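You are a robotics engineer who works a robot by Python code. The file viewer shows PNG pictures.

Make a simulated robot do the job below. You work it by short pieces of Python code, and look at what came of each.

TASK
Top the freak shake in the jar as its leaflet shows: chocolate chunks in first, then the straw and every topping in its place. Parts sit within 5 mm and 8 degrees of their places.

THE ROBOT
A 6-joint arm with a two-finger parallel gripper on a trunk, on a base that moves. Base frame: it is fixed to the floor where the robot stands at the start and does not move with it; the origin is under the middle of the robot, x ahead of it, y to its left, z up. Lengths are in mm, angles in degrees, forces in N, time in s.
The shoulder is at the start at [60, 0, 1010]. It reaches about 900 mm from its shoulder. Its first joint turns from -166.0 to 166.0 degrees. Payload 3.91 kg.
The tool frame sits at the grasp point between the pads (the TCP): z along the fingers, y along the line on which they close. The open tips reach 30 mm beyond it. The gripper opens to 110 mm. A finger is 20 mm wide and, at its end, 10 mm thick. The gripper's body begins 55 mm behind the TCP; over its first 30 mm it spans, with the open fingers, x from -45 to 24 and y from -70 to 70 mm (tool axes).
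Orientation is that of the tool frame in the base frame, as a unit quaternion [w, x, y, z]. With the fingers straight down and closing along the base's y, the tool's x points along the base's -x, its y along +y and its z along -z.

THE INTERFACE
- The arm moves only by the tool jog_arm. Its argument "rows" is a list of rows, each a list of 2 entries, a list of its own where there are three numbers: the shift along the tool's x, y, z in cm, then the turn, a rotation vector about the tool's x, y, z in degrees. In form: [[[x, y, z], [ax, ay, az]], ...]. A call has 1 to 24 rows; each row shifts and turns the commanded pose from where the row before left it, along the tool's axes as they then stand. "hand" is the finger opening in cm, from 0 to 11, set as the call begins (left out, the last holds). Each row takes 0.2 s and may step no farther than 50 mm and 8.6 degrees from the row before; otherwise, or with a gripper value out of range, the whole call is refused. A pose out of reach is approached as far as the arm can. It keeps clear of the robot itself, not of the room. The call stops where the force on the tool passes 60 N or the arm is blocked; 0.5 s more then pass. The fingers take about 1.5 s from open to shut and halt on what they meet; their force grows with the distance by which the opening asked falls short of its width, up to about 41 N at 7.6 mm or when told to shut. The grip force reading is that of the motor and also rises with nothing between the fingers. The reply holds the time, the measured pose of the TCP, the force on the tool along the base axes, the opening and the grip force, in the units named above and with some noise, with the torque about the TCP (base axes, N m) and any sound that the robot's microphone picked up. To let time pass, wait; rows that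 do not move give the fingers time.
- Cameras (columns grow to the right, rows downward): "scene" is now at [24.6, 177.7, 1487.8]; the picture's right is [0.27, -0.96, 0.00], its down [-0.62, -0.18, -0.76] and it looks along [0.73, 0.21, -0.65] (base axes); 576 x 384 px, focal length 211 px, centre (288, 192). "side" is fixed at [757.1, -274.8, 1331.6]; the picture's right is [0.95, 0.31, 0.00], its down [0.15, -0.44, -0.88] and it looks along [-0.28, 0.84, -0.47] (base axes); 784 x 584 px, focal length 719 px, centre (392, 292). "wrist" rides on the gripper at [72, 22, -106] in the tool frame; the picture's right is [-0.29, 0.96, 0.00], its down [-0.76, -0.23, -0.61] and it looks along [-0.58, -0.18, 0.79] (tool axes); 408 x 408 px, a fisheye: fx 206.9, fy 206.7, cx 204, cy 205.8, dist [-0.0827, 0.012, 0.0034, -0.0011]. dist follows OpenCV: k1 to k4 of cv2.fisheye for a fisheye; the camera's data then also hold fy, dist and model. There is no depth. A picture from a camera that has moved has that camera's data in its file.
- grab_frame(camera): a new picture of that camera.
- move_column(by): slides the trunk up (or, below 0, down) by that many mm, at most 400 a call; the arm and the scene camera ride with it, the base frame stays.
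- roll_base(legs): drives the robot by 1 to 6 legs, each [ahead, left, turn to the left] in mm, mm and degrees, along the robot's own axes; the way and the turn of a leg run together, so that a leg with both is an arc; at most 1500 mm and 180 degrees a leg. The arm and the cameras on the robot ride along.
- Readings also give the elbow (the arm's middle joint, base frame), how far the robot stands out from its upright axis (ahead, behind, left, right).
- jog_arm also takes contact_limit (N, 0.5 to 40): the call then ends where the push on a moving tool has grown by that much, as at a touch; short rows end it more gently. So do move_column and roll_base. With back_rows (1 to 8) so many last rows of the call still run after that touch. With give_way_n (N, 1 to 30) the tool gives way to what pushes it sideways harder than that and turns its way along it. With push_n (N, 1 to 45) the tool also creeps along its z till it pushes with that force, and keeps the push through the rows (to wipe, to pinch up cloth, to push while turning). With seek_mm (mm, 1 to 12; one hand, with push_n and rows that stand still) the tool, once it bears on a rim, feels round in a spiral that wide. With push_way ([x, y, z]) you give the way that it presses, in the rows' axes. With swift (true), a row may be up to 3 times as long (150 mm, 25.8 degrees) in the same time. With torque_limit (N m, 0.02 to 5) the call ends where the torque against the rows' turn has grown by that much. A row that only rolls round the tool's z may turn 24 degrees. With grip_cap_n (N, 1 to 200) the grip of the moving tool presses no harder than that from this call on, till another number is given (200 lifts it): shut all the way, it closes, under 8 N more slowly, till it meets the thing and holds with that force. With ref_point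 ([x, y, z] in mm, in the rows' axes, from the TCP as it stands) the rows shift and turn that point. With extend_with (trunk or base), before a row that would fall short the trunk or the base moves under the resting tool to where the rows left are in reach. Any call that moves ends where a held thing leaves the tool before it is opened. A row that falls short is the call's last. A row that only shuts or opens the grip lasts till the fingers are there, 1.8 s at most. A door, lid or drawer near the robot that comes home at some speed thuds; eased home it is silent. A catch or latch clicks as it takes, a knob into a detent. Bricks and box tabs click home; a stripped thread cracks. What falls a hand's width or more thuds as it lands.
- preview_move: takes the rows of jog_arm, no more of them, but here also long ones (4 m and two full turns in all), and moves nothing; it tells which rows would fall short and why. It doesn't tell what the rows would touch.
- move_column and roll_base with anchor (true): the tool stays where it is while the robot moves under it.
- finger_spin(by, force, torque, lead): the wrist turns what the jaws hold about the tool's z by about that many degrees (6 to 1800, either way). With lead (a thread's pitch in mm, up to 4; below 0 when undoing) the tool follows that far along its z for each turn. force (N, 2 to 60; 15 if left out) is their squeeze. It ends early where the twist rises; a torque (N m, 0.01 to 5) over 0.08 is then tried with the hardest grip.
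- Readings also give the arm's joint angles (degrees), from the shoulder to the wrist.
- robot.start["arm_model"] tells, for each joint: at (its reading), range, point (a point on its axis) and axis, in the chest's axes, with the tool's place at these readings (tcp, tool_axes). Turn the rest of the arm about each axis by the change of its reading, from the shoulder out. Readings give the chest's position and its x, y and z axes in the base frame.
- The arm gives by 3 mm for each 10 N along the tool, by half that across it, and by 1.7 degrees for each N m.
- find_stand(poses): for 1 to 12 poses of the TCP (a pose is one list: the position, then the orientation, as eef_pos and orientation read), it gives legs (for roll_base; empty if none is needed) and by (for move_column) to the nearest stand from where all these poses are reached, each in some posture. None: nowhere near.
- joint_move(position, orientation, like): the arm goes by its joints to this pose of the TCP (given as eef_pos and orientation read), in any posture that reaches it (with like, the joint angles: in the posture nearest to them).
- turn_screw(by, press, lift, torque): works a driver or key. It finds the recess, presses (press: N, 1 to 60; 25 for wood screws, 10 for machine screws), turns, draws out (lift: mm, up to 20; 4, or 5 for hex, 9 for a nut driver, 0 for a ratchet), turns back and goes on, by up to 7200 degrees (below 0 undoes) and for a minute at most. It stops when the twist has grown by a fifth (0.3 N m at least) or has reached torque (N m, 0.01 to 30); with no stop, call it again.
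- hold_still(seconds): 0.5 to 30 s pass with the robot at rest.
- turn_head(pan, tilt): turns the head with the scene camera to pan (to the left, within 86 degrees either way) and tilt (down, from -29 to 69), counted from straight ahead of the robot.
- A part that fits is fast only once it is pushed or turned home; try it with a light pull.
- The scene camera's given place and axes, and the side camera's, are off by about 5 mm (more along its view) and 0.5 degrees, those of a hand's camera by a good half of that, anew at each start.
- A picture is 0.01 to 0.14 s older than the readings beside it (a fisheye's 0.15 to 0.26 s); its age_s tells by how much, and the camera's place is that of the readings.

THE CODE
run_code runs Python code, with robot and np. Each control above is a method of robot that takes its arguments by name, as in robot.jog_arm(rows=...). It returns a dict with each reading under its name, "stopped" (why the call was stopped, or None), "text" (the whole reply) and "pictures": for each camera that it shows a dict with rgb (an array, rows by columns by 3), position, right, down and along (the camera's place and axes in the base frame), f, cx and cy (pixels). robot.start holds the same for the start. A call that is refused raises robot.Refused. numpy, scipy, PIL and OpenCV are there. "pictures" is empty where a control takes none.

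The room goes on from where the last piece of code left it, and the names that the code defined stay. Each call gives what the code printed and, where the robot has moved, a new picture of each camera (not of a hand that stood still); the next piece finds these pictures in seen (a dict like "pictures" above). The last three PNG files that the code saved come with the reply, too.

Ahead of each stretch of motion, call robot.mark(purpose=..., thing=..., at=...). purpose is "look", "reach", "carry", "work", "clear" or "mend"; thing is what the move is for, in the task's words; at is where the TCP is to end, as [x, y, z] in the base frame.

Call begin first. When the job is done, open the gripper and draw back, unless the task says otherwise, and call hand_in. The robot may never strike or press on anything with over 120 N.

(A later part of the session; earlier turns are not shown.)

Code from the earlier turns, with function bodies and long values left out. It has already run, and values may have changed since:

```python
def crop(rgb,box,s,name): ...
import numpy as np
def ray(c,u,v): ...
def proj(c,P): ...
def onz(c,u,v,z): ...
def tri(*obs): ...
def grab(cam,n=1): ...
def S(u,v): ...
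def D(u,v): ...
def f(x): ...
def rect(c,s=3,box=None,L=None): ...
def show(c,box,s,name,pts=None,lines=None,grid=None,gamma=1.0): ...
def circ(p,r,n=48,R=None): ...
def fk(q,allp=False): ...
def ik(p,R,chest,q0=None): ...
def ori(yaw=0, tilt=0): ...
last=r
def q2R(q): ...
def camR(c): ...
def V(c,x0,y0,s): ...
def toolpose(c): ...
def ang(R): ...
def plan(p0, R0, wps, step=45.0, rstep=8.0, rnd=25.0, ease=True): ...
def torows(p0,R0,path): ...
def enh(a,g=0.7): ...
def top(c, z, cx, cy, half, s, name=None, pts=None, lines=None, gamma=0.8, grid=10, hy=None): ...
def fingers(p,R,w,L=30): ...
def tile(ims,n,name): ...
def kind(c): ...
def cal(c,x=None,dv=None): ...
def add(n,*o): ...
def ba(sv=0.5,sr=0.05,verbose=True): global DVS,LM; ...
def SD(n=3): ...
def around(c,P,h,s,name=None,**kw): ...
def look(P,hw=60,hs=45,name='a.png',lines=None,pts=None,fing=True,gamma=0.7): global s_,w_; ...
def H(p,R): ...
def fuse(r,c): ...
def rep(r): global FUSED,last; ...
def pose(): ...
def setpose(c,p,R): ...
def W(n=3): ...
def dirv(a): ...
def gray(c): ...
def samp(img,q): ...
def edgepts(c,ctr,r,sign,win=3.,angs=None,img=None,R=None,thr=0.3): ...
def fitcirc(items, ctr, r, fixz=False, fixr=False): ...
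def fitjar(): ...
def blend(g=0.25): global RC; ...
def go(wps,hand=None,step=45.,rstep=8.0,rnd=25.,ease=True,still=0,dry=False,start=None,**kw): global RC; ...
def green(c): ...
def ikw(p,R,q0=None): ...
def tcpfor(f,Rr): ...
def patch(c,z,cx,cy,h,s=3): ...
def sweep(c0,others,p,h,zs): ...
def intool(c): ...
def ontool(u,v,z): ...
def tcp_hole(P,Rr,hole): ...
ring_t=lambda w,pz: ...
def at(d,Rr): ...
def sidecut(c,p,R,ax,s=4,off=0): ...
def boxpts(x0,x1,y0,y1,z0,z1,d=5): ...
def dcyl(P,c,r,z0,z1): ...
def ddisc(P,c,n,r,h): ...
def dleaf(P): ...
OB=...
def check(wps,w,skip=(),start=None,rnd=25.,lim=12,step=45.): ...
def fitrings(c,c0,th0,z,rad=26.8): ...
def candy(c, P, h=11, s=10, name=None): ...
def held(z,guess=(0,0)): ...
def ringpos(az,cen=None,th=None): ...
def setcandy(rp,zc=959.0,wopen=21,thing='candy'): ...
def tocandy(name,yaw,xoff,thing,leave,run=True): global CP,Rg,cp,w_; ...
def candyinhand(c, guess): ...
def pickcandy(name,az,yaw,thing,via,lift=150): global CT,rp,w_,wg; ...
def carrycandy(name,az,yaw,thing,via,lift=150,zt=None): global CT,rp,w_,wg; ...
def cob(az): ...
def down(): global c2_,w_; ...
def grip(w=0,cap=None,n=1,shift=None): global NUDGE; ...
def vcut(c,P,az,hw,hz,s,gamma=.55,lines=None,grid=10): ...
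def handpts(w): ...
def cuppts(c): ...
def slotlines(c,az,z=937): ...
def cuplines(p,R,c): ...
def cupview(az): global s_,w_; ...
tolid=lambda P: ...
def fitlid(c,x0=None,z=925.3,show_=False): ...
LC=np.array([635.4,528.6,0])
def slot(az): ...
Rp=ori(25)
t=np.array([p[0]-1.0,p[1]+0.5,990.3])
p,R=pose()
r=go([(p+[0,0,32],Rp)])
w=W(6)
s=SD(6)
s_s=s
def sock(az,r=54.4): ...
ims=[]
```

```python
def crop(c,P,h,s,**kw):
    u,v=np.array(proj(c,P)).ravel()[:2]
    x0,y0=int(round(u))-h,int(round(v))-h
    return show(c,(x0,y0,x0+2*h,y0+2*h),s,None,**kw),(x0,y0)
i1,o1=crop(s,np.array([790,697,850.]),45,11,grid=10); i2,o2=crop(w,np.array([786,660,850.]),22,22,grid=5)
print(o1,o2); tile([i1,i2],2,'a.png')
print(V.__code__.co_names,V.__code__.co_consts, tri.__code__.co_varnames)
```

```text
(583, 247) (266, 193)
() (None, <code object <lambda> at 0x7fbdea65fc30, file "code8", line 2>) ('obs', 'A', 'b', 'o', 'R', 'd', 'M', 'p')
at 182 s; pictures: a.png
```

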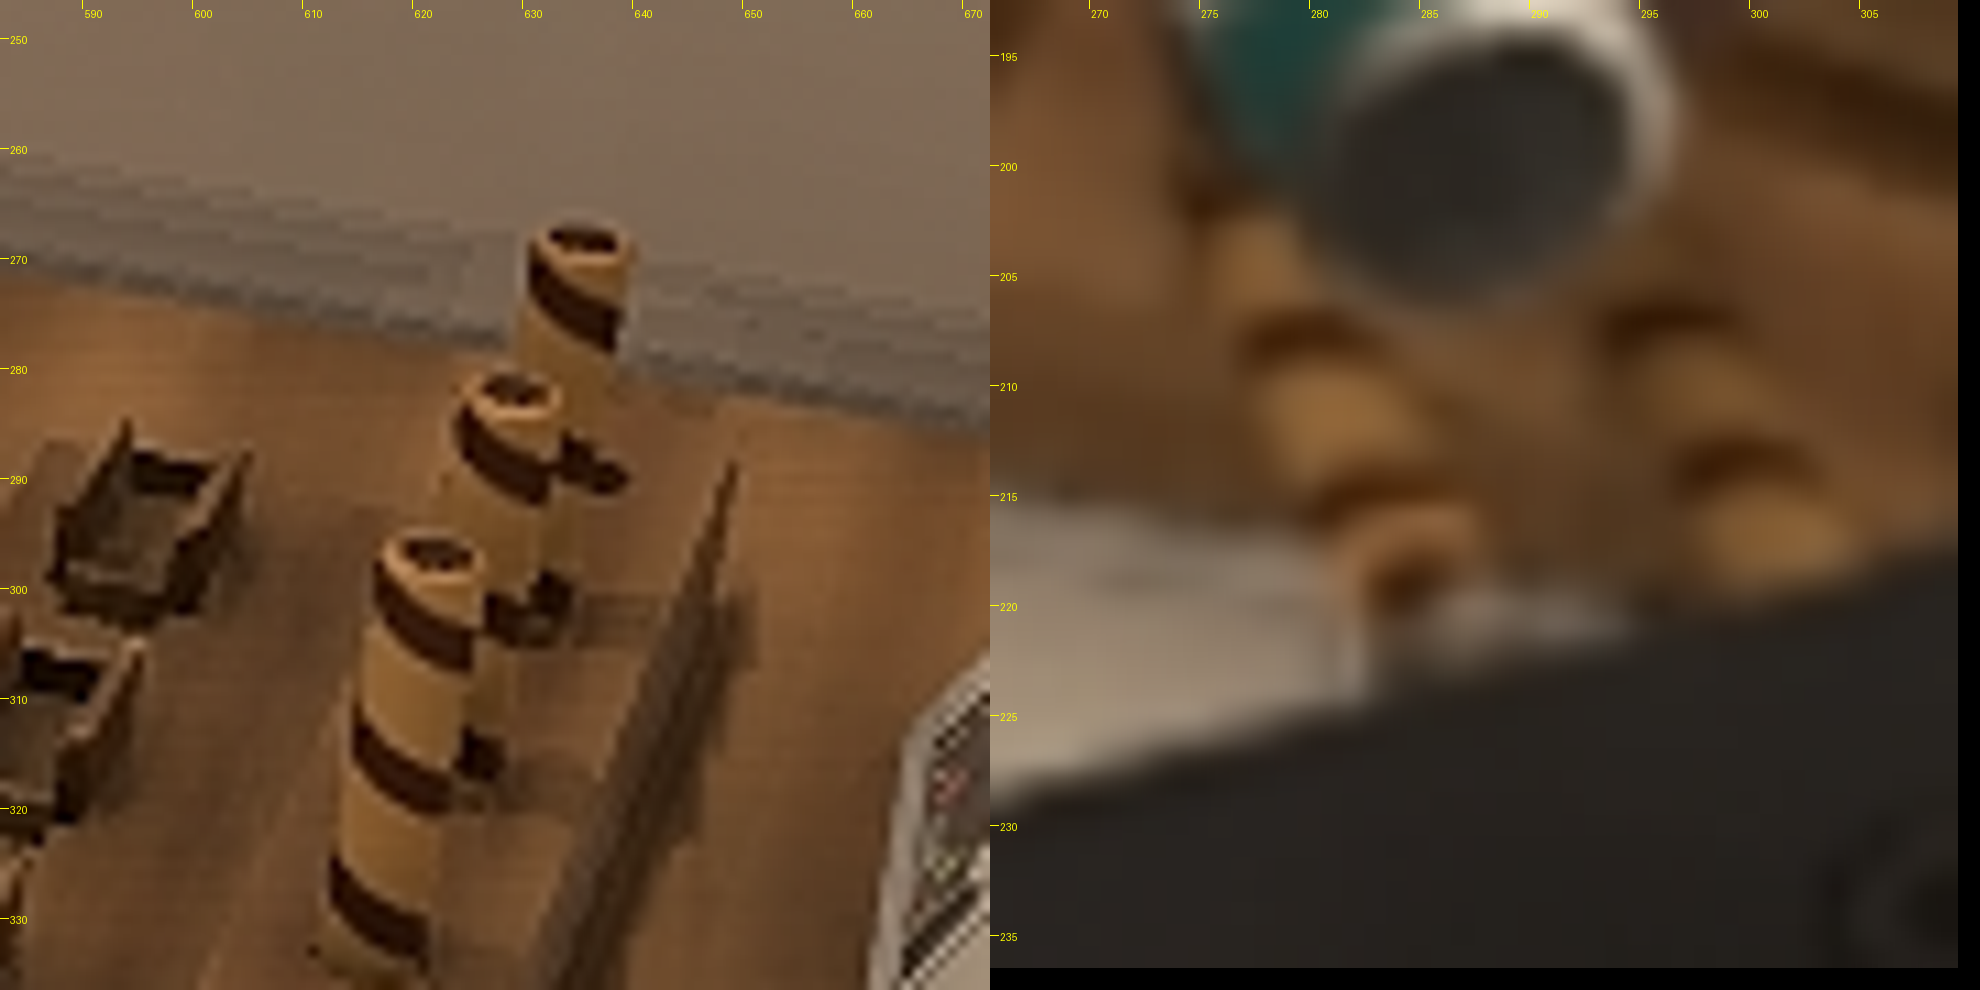

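```python
vs=V(s,583,247,11); vw=V(w,266,193,22)
print(tri(vs(435,554),vw(1410-990,580)))
for uv in [(435,554),(516,389),(582,241)]:
    u,v=583+uv[0]/11-.5,247+uv[1]/11-.5
    print([onz(s,u,v,z).round(1) for z in (865,870,875)])
Rw=ori(-8.5)
wps=[(np.array([720,520,1015.]),None),(np.array([783,648,915.]),Rw)]
print(check(wps,28,skip=('waf0',),rnd=60))
print(ikw(np.array([783,648,875.]),Rw), ikw(np.array([797,745,875.]),Rw))
```

```text
(array([782.08, 645.25, 867.74]), [0.5, 0.5])
[array([781.9, 649.8, 865. ]), array([781.7, 639.9, 870. ]), array([781.4, 630. , 875. ])]
[array([789.6, 700.2, 865. ]), array([789.3, 689.7, 870. ]), array([788.9, 679.3, 875. ])]
[array([796.1, 748.7, 865. ]), array([795.8, 737.7, 870. ]), array([795.4, 726.8, 875. ])]
clearance {} rows 7
{}
(array([-10.36,  54.34,   0.  ,  60.03,  -0.02,  65.6 ,  20.1 ]), 0.0) (array([-19.02,  60.65,   0.  ,  47.65,  -0.02,  71.68,  28.76]), 0.0)
at 182 s; pictures: none, as the robot has not moved
```

```python
WAF=[np.array([782.1,645.5,867.7]),np.array([789.4,694.5,867.7]),np.array([796,742.7,867.7])]
robot.mark(purpose="reach",thing="first wafer roll",at=[782,645.5,872])
wps=[(np.array([715,520,1015.]),None),(np.array([780,640,940.]),Rw),(np.array([782,645.5,908.]),Rw)]
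print(check(wps,28,skip=('waf0',),rnd=40))
r=go(wps,hand=28,rnd=40)
w=W(5); s=SD(4)
i1,o1=crop(s,WAF[0]-[0,0,15],45,11,grid=10); i2,o2=crop(w,WAF[0]-[0,0,15],45,11,grid=10)
print(o1,o2); tile([i1,i2],2,'a.png')
```

```text
clearance {('fing', 'straw'): (11.8, 0.06)} rows 8
{('fing', 'straw'): (11.8, 0.06)}
t 183.6 stop None | tcp [784.31 648.51 907.59] cam-eef [-0.63 -0.29  1.97] F [0.6, 0.6, -0.3] T [0.0, 0.02, 0.03] w 28.3 gf 0.0 q [-10.3, 51.9, 0.0, 58.3, 0.1, 70.0, 20.0] ch 1010.4
   err [ 2.31  3.01 -0.41] rot [-0.02  0.16  0.08]
(576, 261) (155, 121)
at 184 s; pictures: scene, wrist, side, a.png
```

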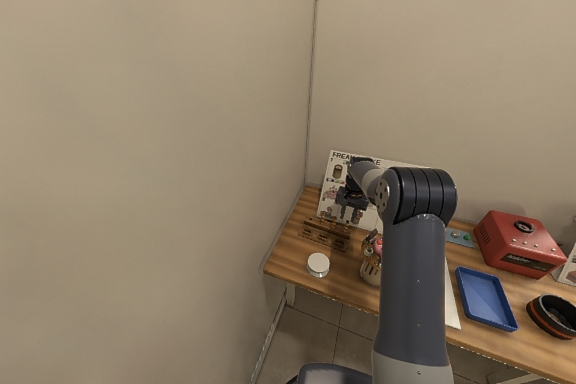

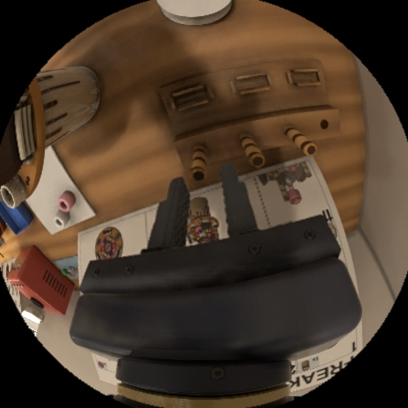

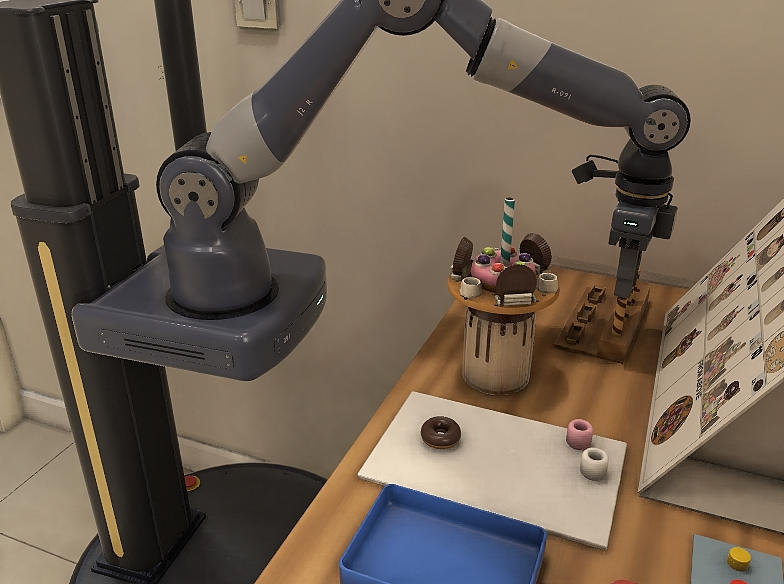

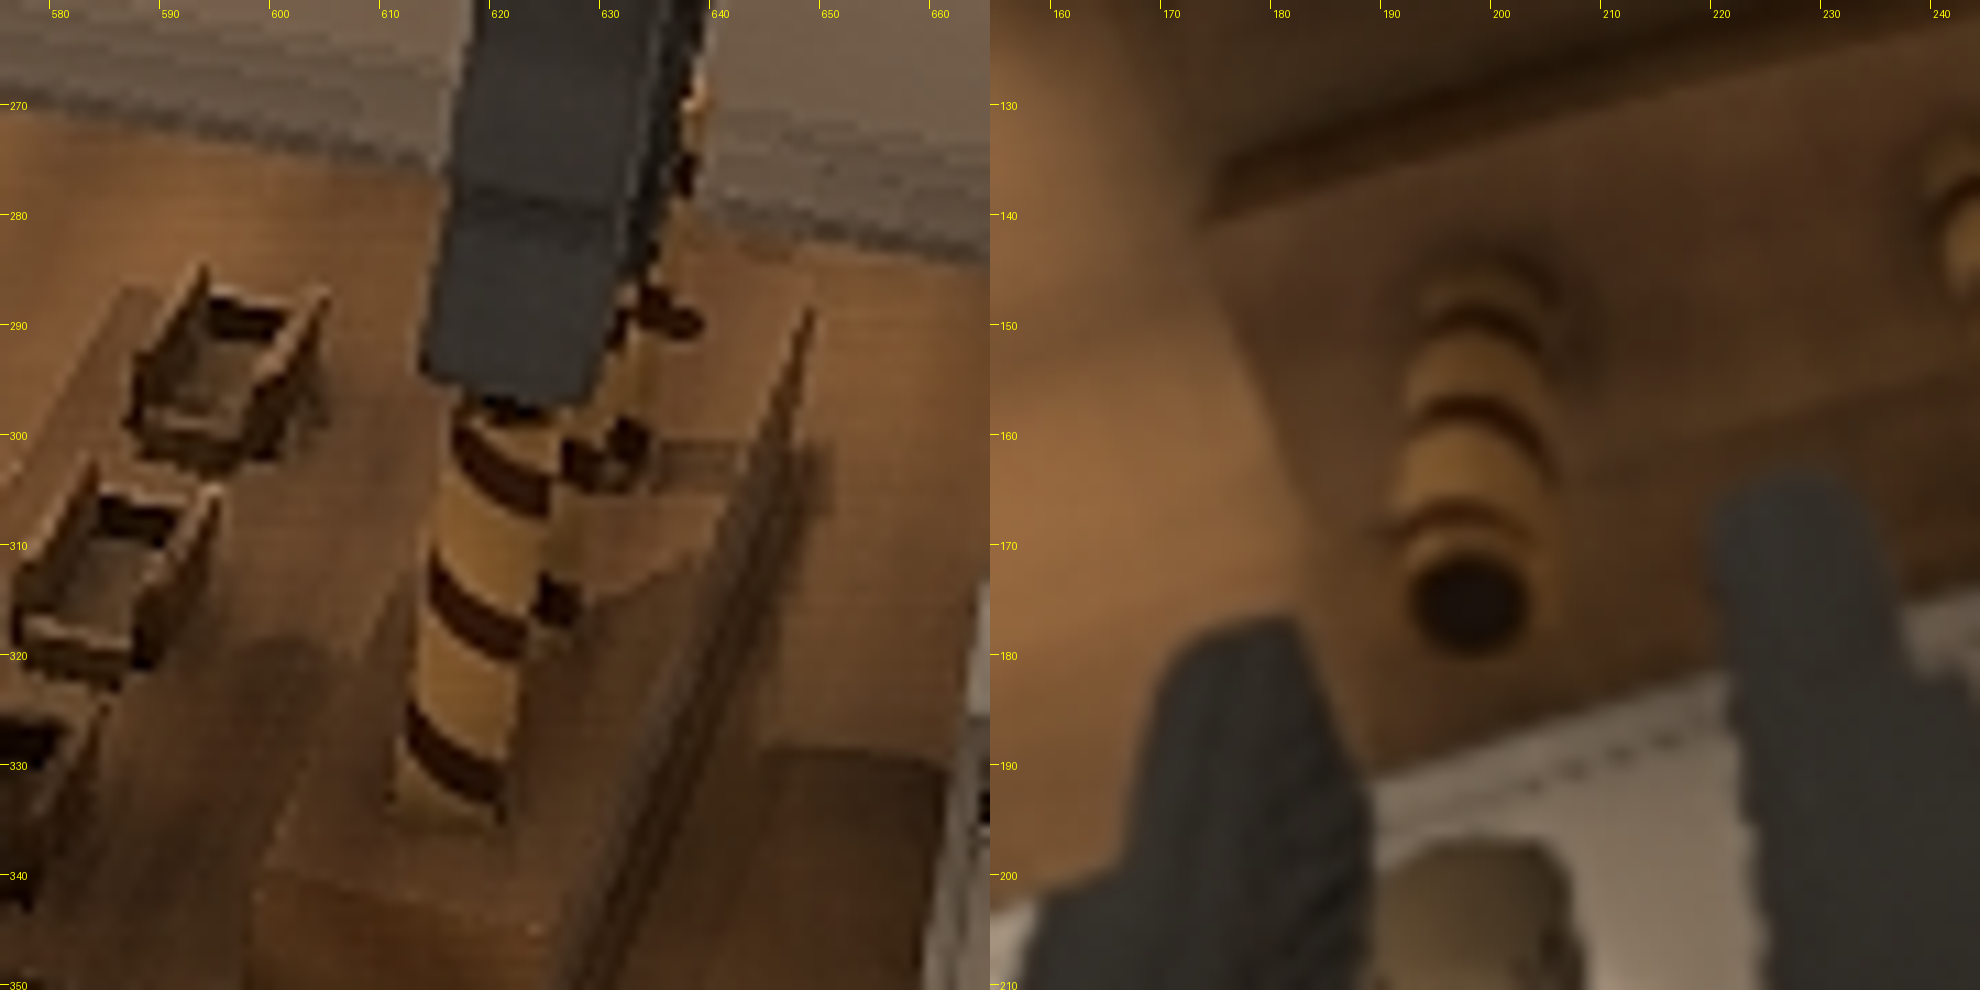

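```python
vs0=V(s_s,583,247,11)
ims=[top(w,867.7,P[0],P[1],16,18,lines=[circ(P,6.5),circ(P,4.3)],grid=2,gamma=0.6) for P in WAF]
ims+=[top(w,809,P[0],P[1],16,18,lines=[circ(P*[1,1,0]+[0,0,809],6.5)],grid=2,gamma=0.5) for P in WAF]
tile(ims,3,'a.png')
vw=V(w,155,121,11)
print(tri(vs0(435,554),vw(1471-990,604)), pose()[0], w['position'])
```

```text
(array([782.24, 643.93, 868.23]), [0.5, 0.5]) [784.31 648.51 907.59] [ 710.81  683.35 1016.48]
at 184 s; pictures: a.png
```

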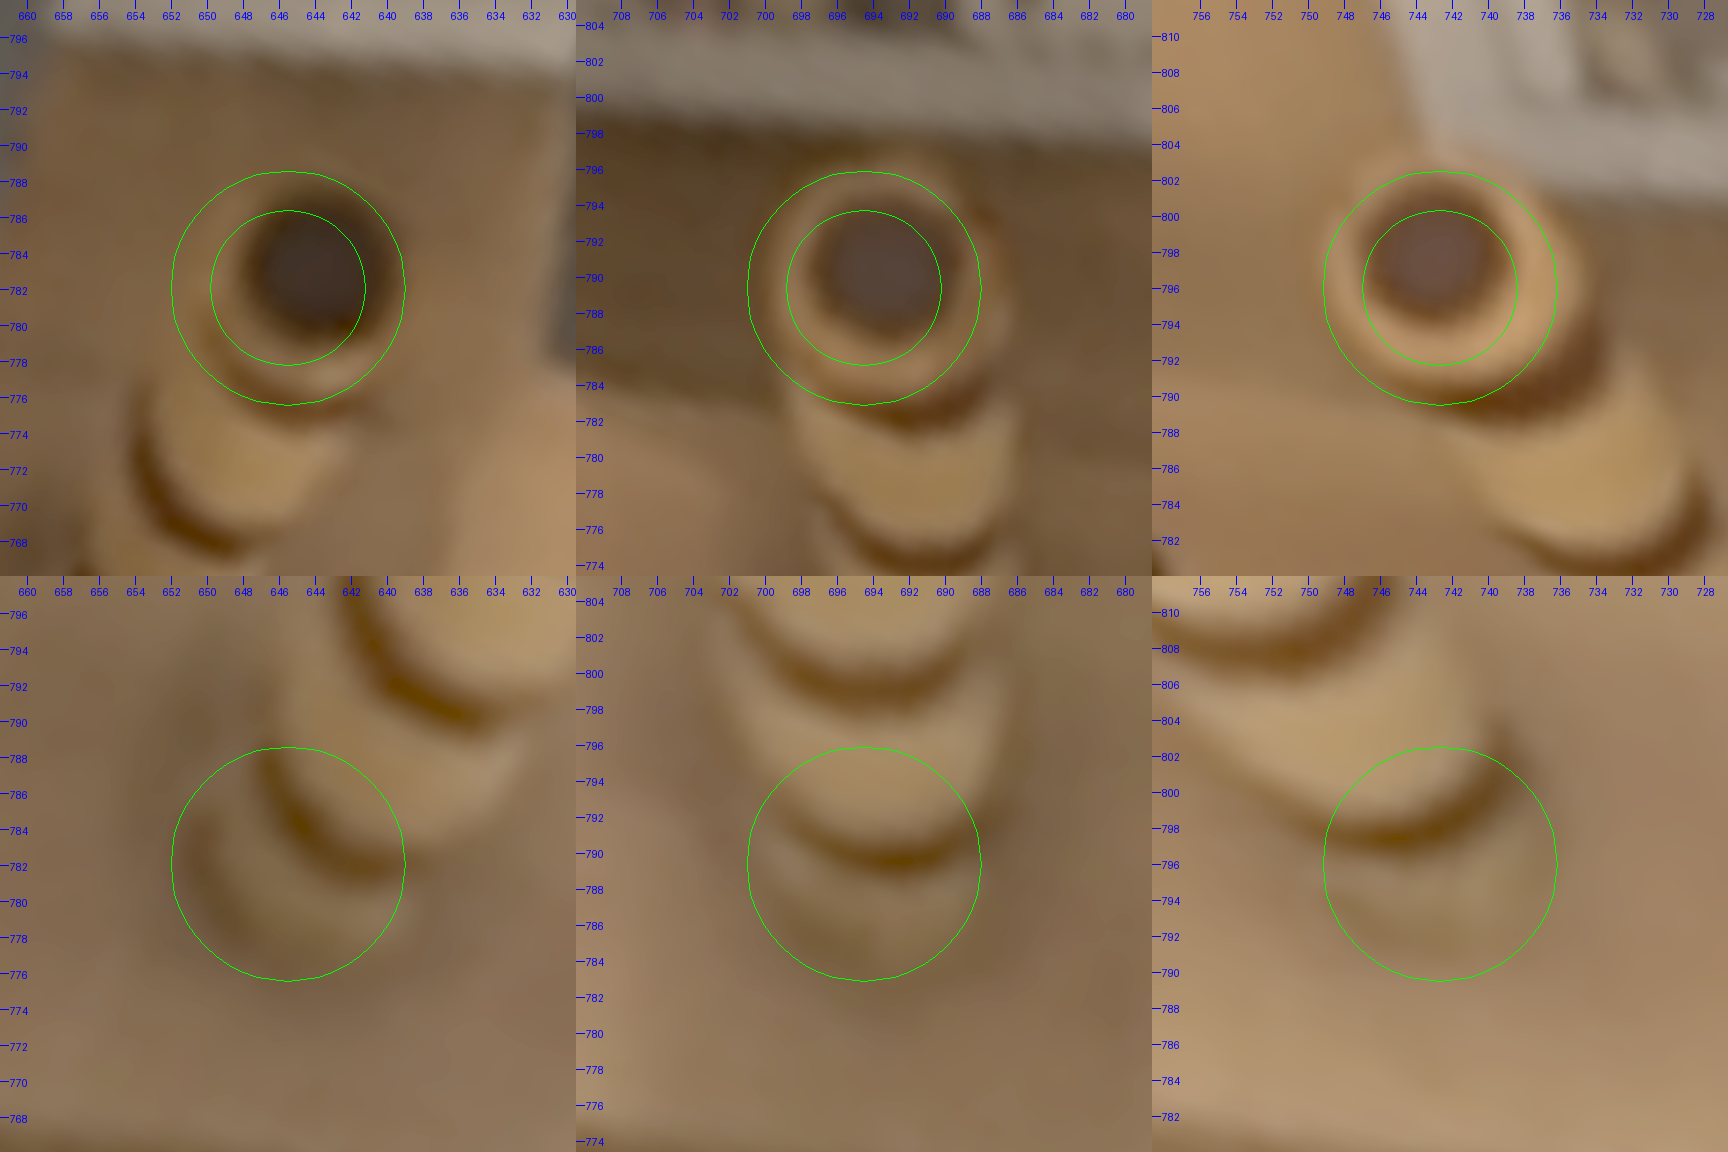

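```python
WAF=[np.array([782.5,643.9,868.3]),np.array([790.2,693.3,868.3]),np.array([797.8,742.9,868.3])]
robot.mark(purpose="reach",thing="first wafer roll",at=[782.5,644,872])
r=go([(np.array([783.0,645.0,895.]),Rw),(np.array([783.0,645.0,872.]),Rw)],rnd=5)
w=W(4); s=SD(3)
def wafview(P):
    p,R=pose()
    L=[circ(P,6.5),circ(P,4.3)]+list(fingers(p,R,last['grip_width']))
    i1,o1=crop(s,P-[0,0,20],40,11,grid=10); i2,o2=crop(w,P-[0,0,10],40,11,grid=10,lines=L,gamma=0.6)
    tile([i1,i2],2,'a.png'); print(o1,o2,'rel',R.T@(P-p))
wafview(WAF[0])
```

```text
t 184.6 stop None | tcp [783.05 644.38 873.66] cam-eef [-0.5   0.27  0.21] F [0.1, 0.1, 0.0] T [-0.01, 0.02, 0.01] w 28.3 gf 0.1 q [-9.9, 54.2, 0.0, 60.5, 0.1, 65.4, 19.5] ch 1010.3
   err [ 0.05 -0.62  1.66] rot [0.06 0.28 0.12]
(580, 270) (163, 151) rel [ 0.45 -0.56  5.36]
at 185 s; pictures: scene, wrist, side, a.png
```

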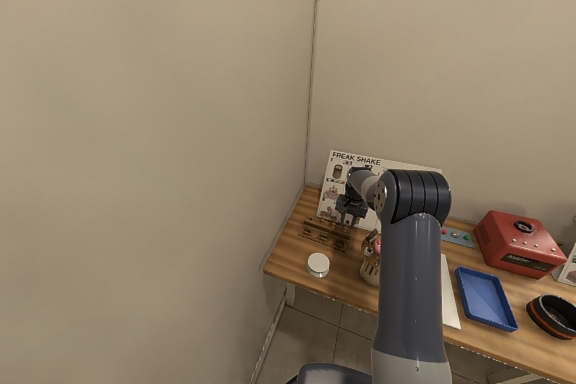

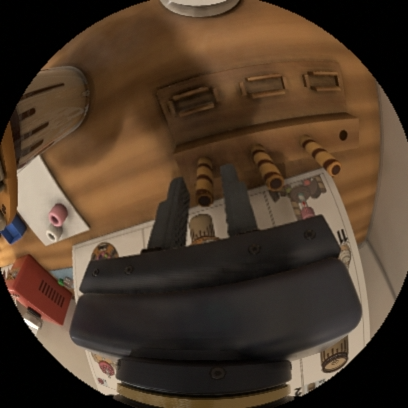

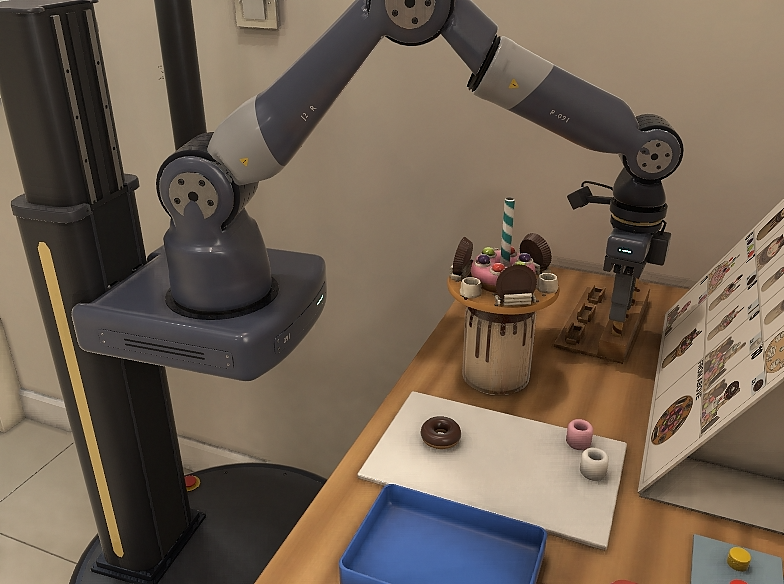

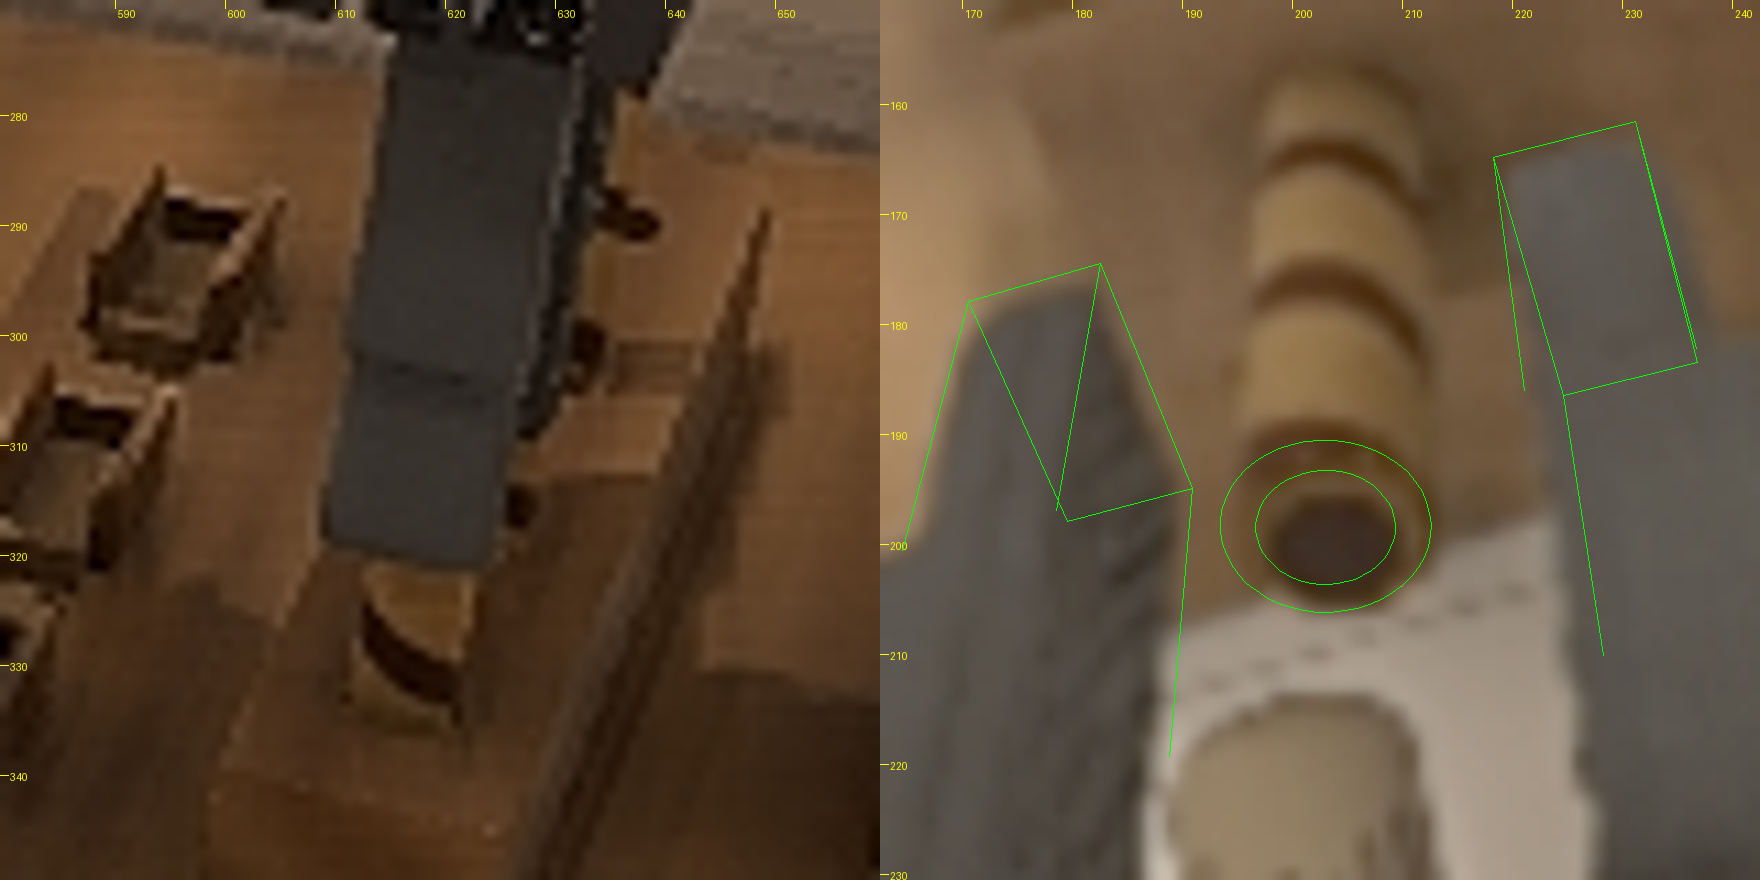

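```python
robot.mark(purpose="reach",thing="first wafer roll",at=[783,644,873])
r=grip(0,cap=9)
w=W(4); s=SD(3); wafview(WAF[0])
p,R=pose()
WZ=p[2]-868.3
HELD=np.array([[6.5*np.cos(a),6.5*np.sin(a),z] for z in np.linspace(WZ,WZ+82,10) for a in np.arange(8)*np.pi/4])
for az in (-5,115,235): OB['k%d'%az]=(lambda c: (lambda P: dcyl(P,c[:2],13,925,942)))(sock(az))
S=sock(235)
wps=[(p+[0,0,50],Rw),(np.array([745,590,1065.]),Rw),(np.array([662,496,1078.]),Rw),(np.array([S[0],S[1],1066.]),Rw),(np.array([S[0],S[1],1040.]),Rw)]
print(check(wps,13,skip=('waf0',),rnd=20,lim=20))
```

```text
t 186.2 stop None | tcp [783.42 644.26 873.97] cam-eef [-0.6   0.2   0.23] F [0.1, 0.5, 0.2] T [0.0, 0.04, 0.01] w 12.2 gf 6.7 q [-9.9, 54.2, 0.0, 60.5, 0.0, 65.5, 19.5] ch 1010.3
['mean force: [0.02, 0.02, 0.06]']
(580, 270) (163, 150) rel [ 0.84 -0.48  5.67]
clearance {('fing', 'tray'): (3.5, 0.0), ('fing', 's295'): (14.9, 0.77), ('fing', 'straw'): (13.6, 0.77), ('fing', 'donut'): (8.7, 0.98), ('fing', 'lid'): (10.3, 0.98), ('fing', 'c265'): (19.3, 0.95), ('fing', 'k235'): (10.3, 0.98)} rows 11
{('fing', 'tray'): (3.5, 0.0), ('fing', 's295'): (14.9, 0.77), ('fing', 'straw'): (13.6, 0.77), ('fing', 'donut'): (8.7, 0.98), ('fing', 'lid'): (10.3, 0.98), ('fing', 'c265'): (19.3, 0.95), ('fing', 'k235'): (10.3, 0.98)}
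at 186 s; pictures: scene, wrist, side, a.png
```

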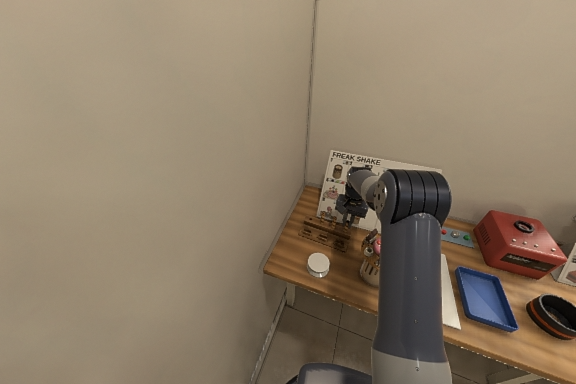

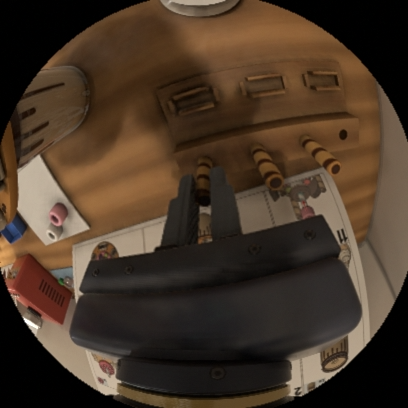

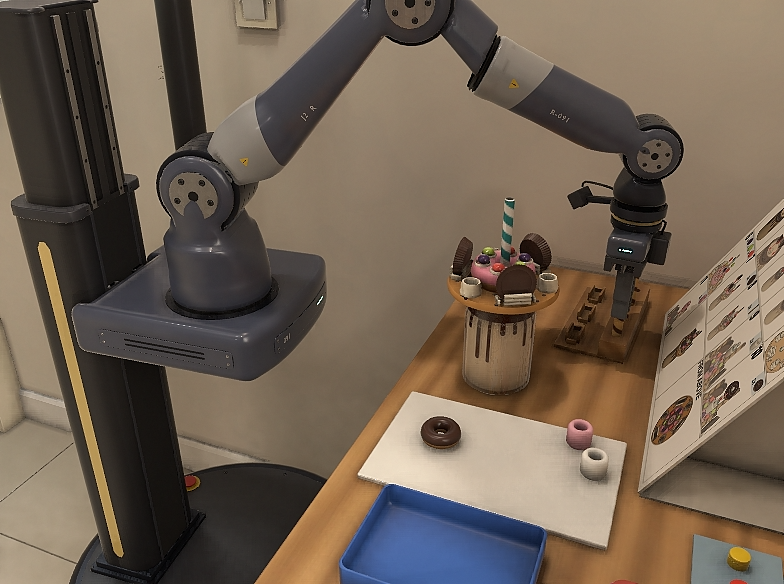

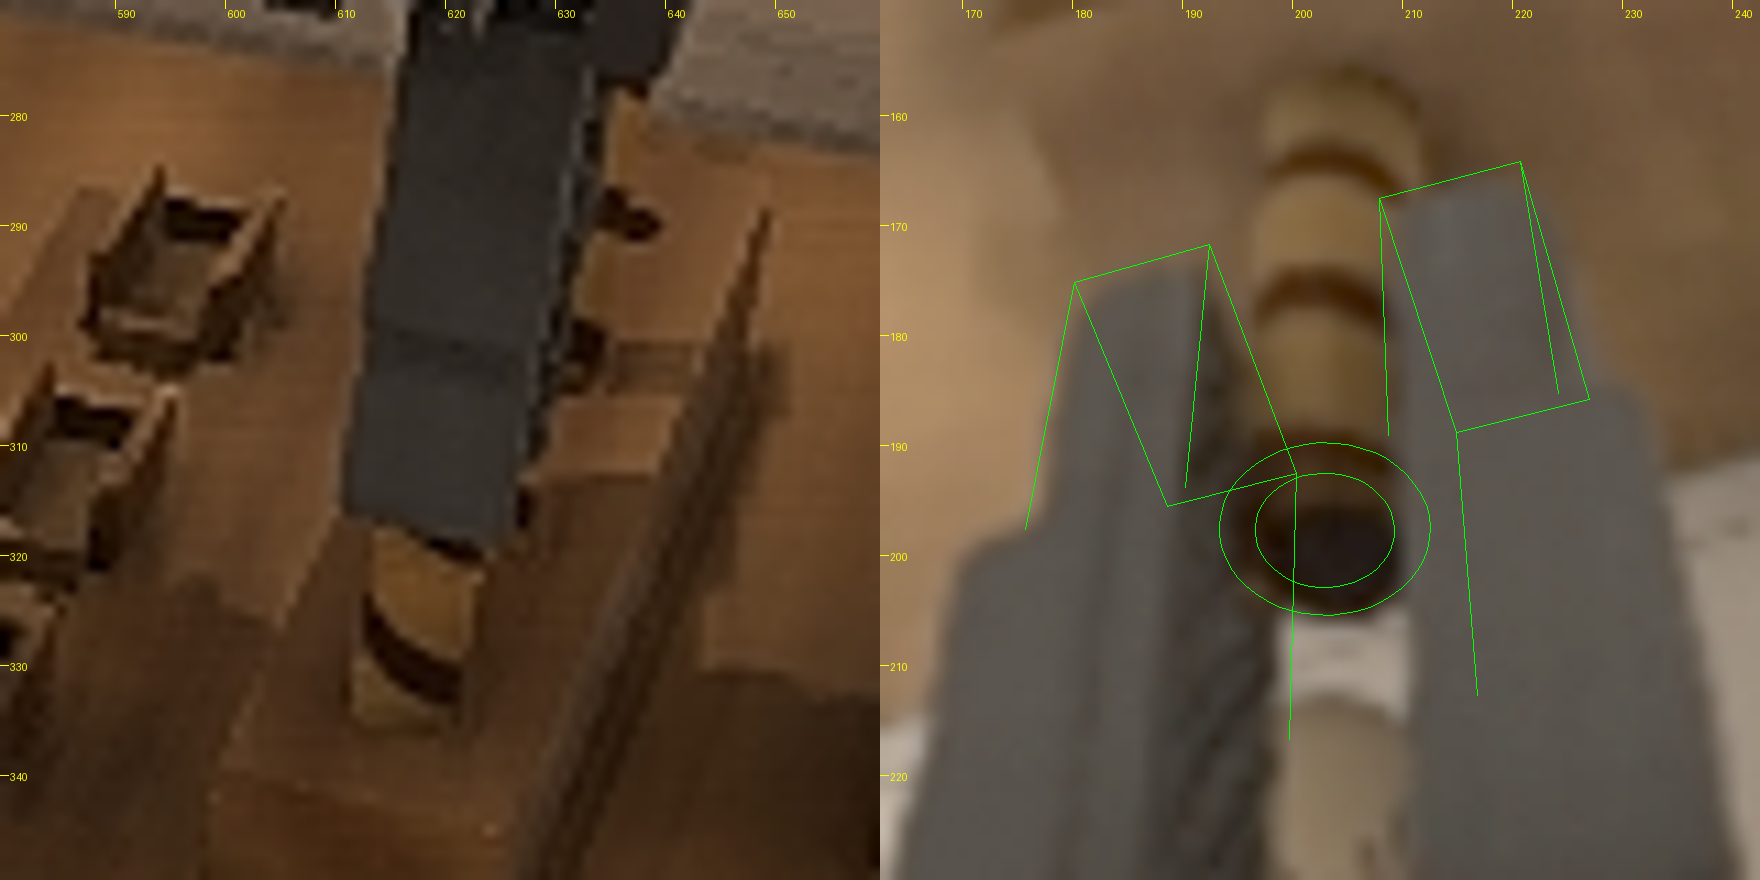

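```python
robot.mark(purpose="carry",thing="first wafer roll",at=[S[0],S[1],1013])
wps=[(p+[0,0,55],Rw),(np.array([745,585,1068.]),Rw),(np.array([664,492,1082.]),Rw),(np.array([S[0],S[1],1072.]),Rw),(np.array([S[0],S[1],1041.]),Rw)]
print(check(wps,13,skip=('waf0',),rnd=18,lim=20))
r=go(wps,rnd=18)
del OB['waf0']
w=W(5); s=SD(4)
def sockview(S,Lw=80,off=(0,0)):
    p,R=pose()
    F=p+R@np.array([off[0],off[1],WZ+Lw])
    L=[circ(S,8.5),circ(S,11),circ(F,6.5)]
    i1,o1=crop(s,S+[0,0,15],32,14,grid=10,lines=L,gamma=0.8); i2,o2=crop(w,S,28,16,grid=10,lines=L,gamma=0.6)
    i3,_=crop(s,S+[0,0,15],32,14,grid=10,gamma=0.8); i4,_=crop(w,S,28,16,grid=10,gamma=0.6)
    tile([i1,i2,i3,i4],2,'a.png'); print(o1,o2,'foot',F,'sock',S)
sockview(S)
```

```text
clearance {('fing', 'tray'): (3.6, 0.0), ('fing', 's295'): (18.2, 0.77), ('fing', 'straw'): (19.0, 0.77), ('fing', 'donut'): (8.7, 0.98), ('fing', 'lid'): (11.3, 0.98), ('fing', 'k235'): (11.3, 0.98), ('fing', 'c265'): (19.5, 0.97)} rows 11
{('fing', 'tray'): (3.6, 0.0), ('fing', 's295'): (18.2, 0.77), ('fing', 'straw'): (19.0, 0.77), ('fing', 'donut'): (8.7, 0.98), ('fing', 'lid'): (11.3, 0.98), ('fing', 'k235'): (11.3, 0.98), ('fing', 'c265'): (19.5, 0.97)}
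t 188.9 stop None | tcp [ 600.86  482.46 1040.03] cam-eef [0.19 0.18 1.11] F [0.0, 0.1, 0.2] T [0.06, -0.02, 0.0] w 12.2 gf 5.9 q [9.0, 15.4, 0.0, 90.9, 0.0, 73.6, 0.7] ch 1010.4
   err [-3.34 -1.58 -0.97] rot [-0.05 -0.08  0.05]
(439, 237) (179, 122) foot [600.98 482.38 954.36] sock [604.2  484.04 942.  ]
at 189 s; pictures: scene, wrist, side, a.png
```

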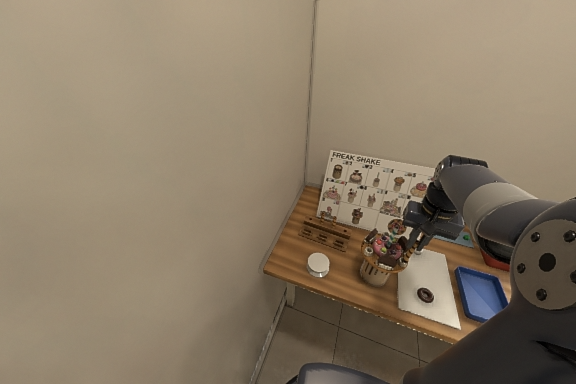

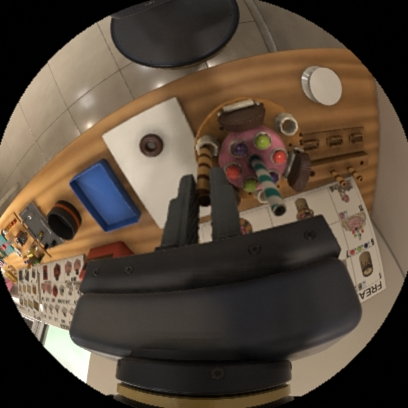

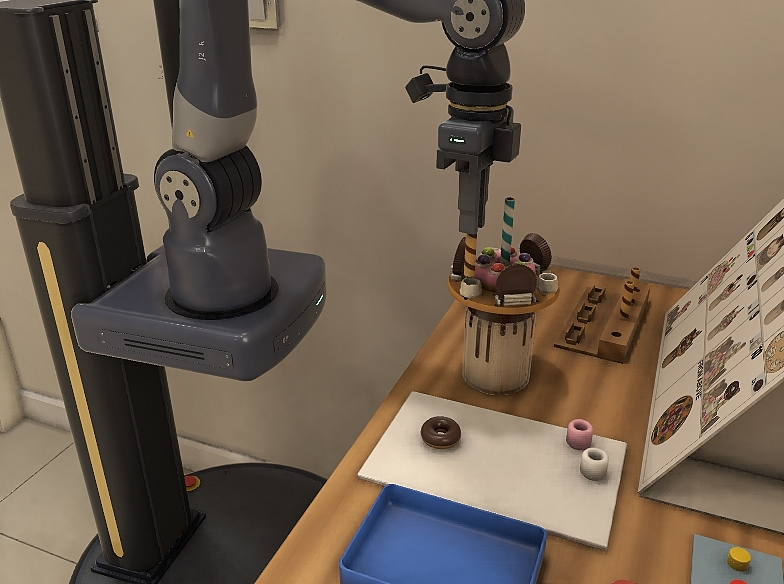

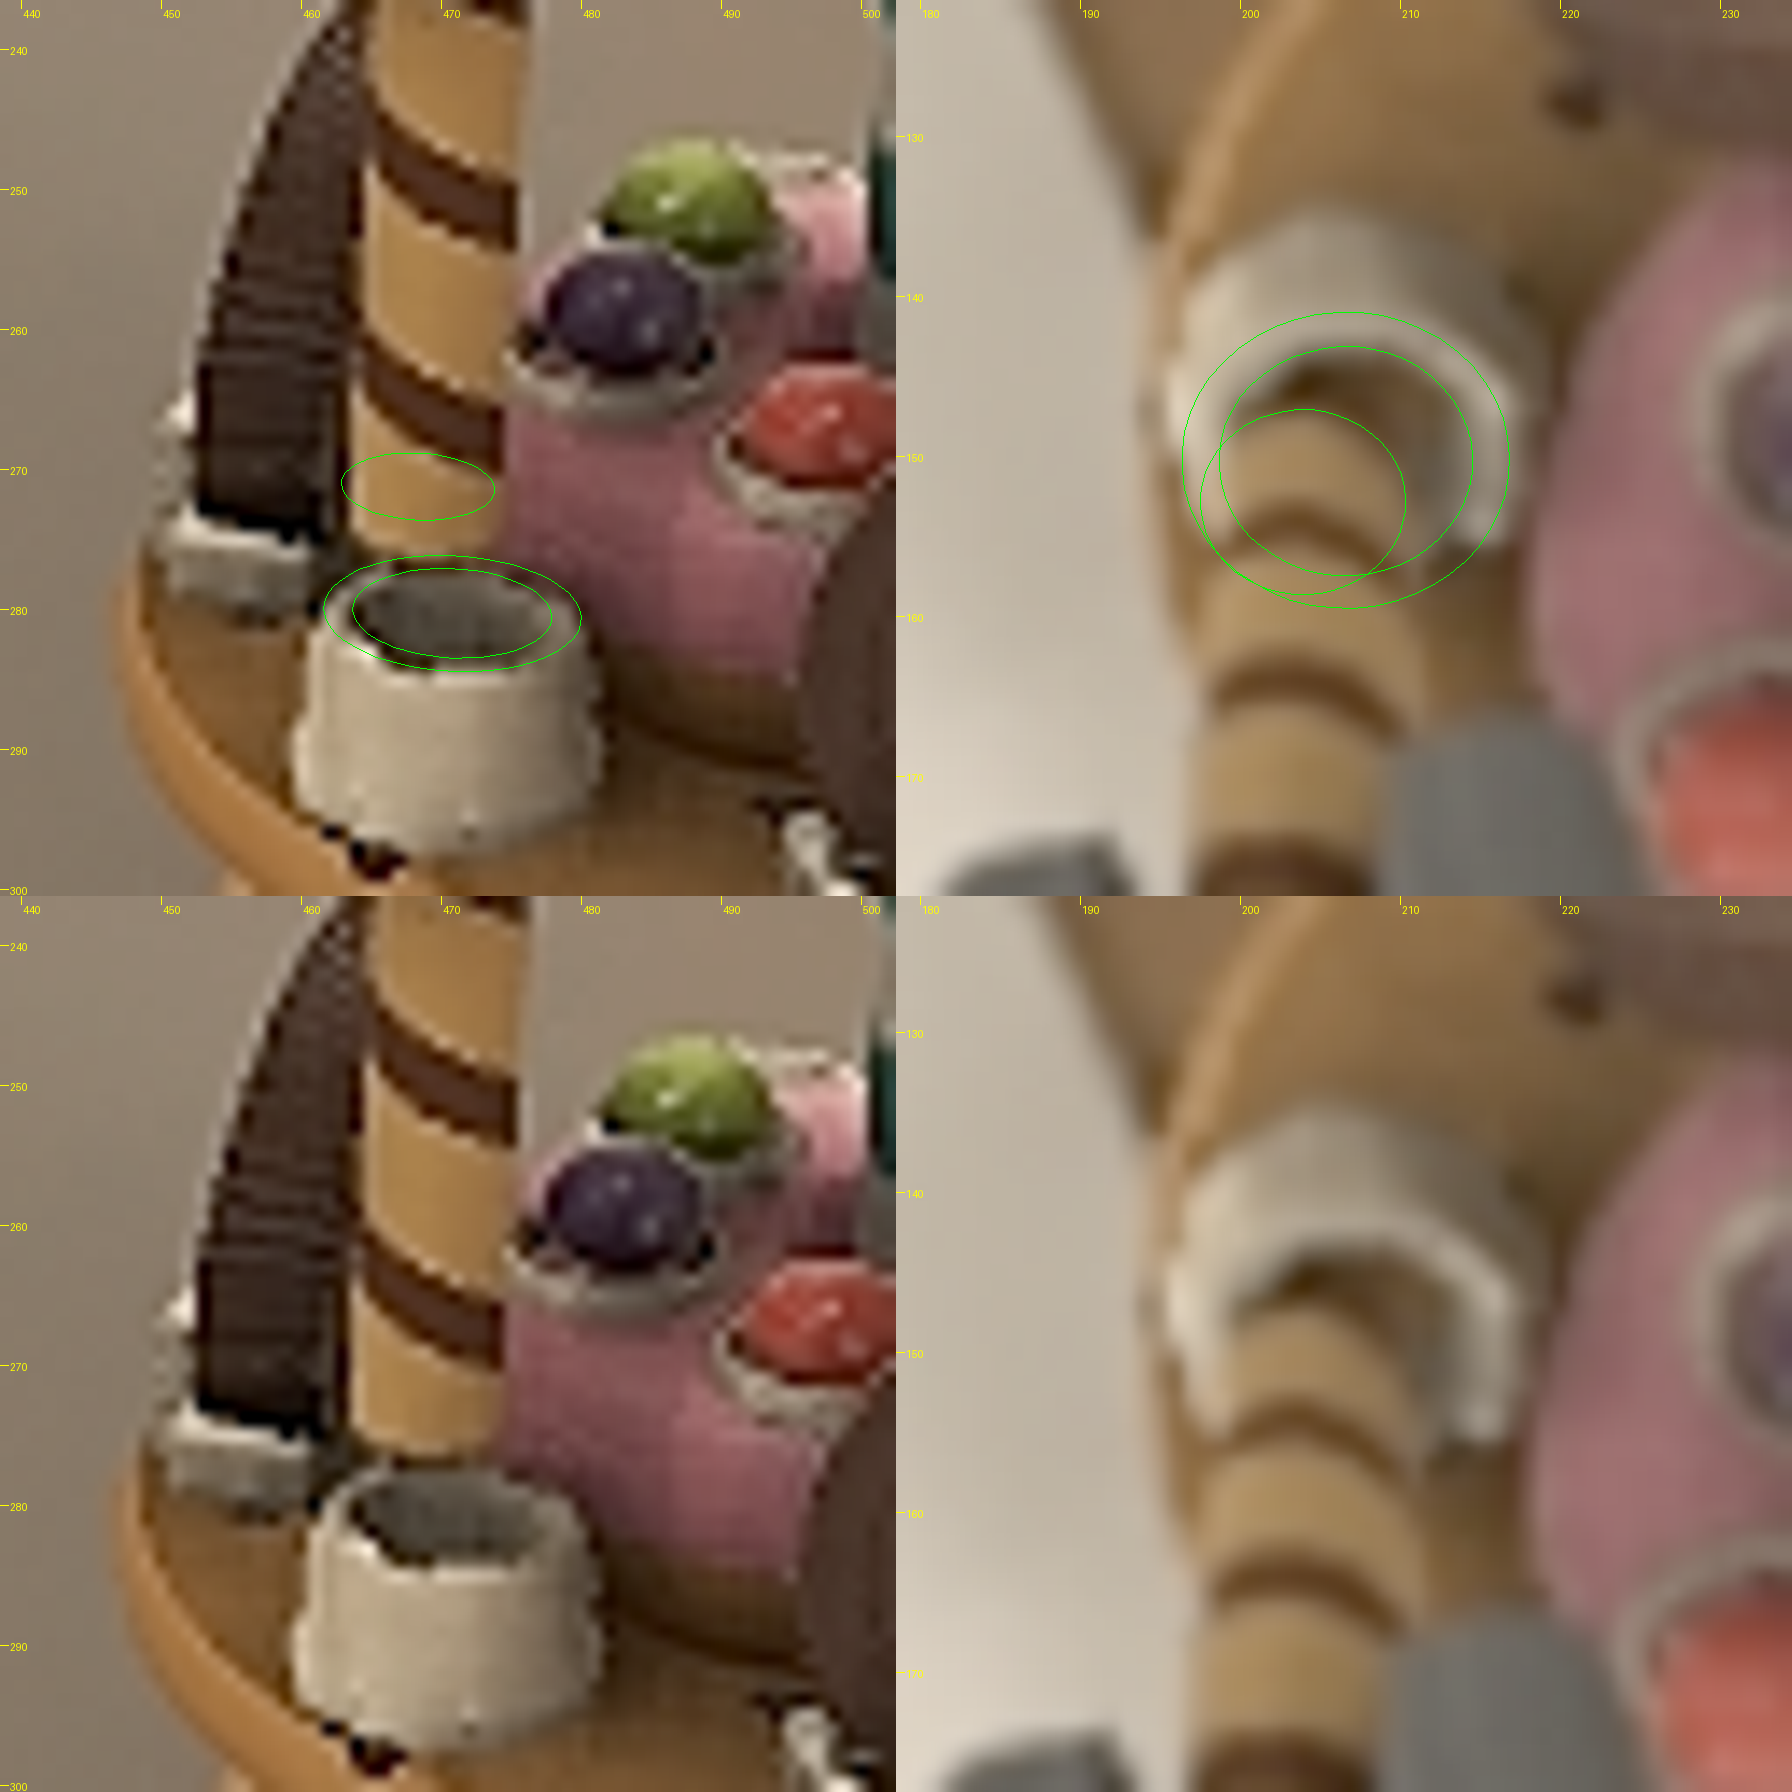

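```python
p,R=pose()
r=go([(np.array([p[0]+1.6,p[1]+0.5,1033.]),Rw)],step=5)
w=W(5); s=SD(4); sockview(S,83,(-0.8,0.7))
```

```text
t 189.9 stop None | tcp [ 602.79  483.39 1032.85] cam-eef [ 0.97 -0.02  0.83] F [0.1, 0.2, -0.4] T [0.01, 0.0, 0.0] w 12.2 gf 6.7 q [8.7, 16.1, 0.0, 91.3, 0.0, 72.5, 1.0] ch 1010.3
   err [ 0.33  0.44 -0.15] rot [ 0.01 -0.02  0.04]
(439, 237) (177, 124) foot [603.72 483.99 944.18] sock [604.2  484.04 942.  ]
at 190 s; pictures: scene, wrist, side, a.png
```

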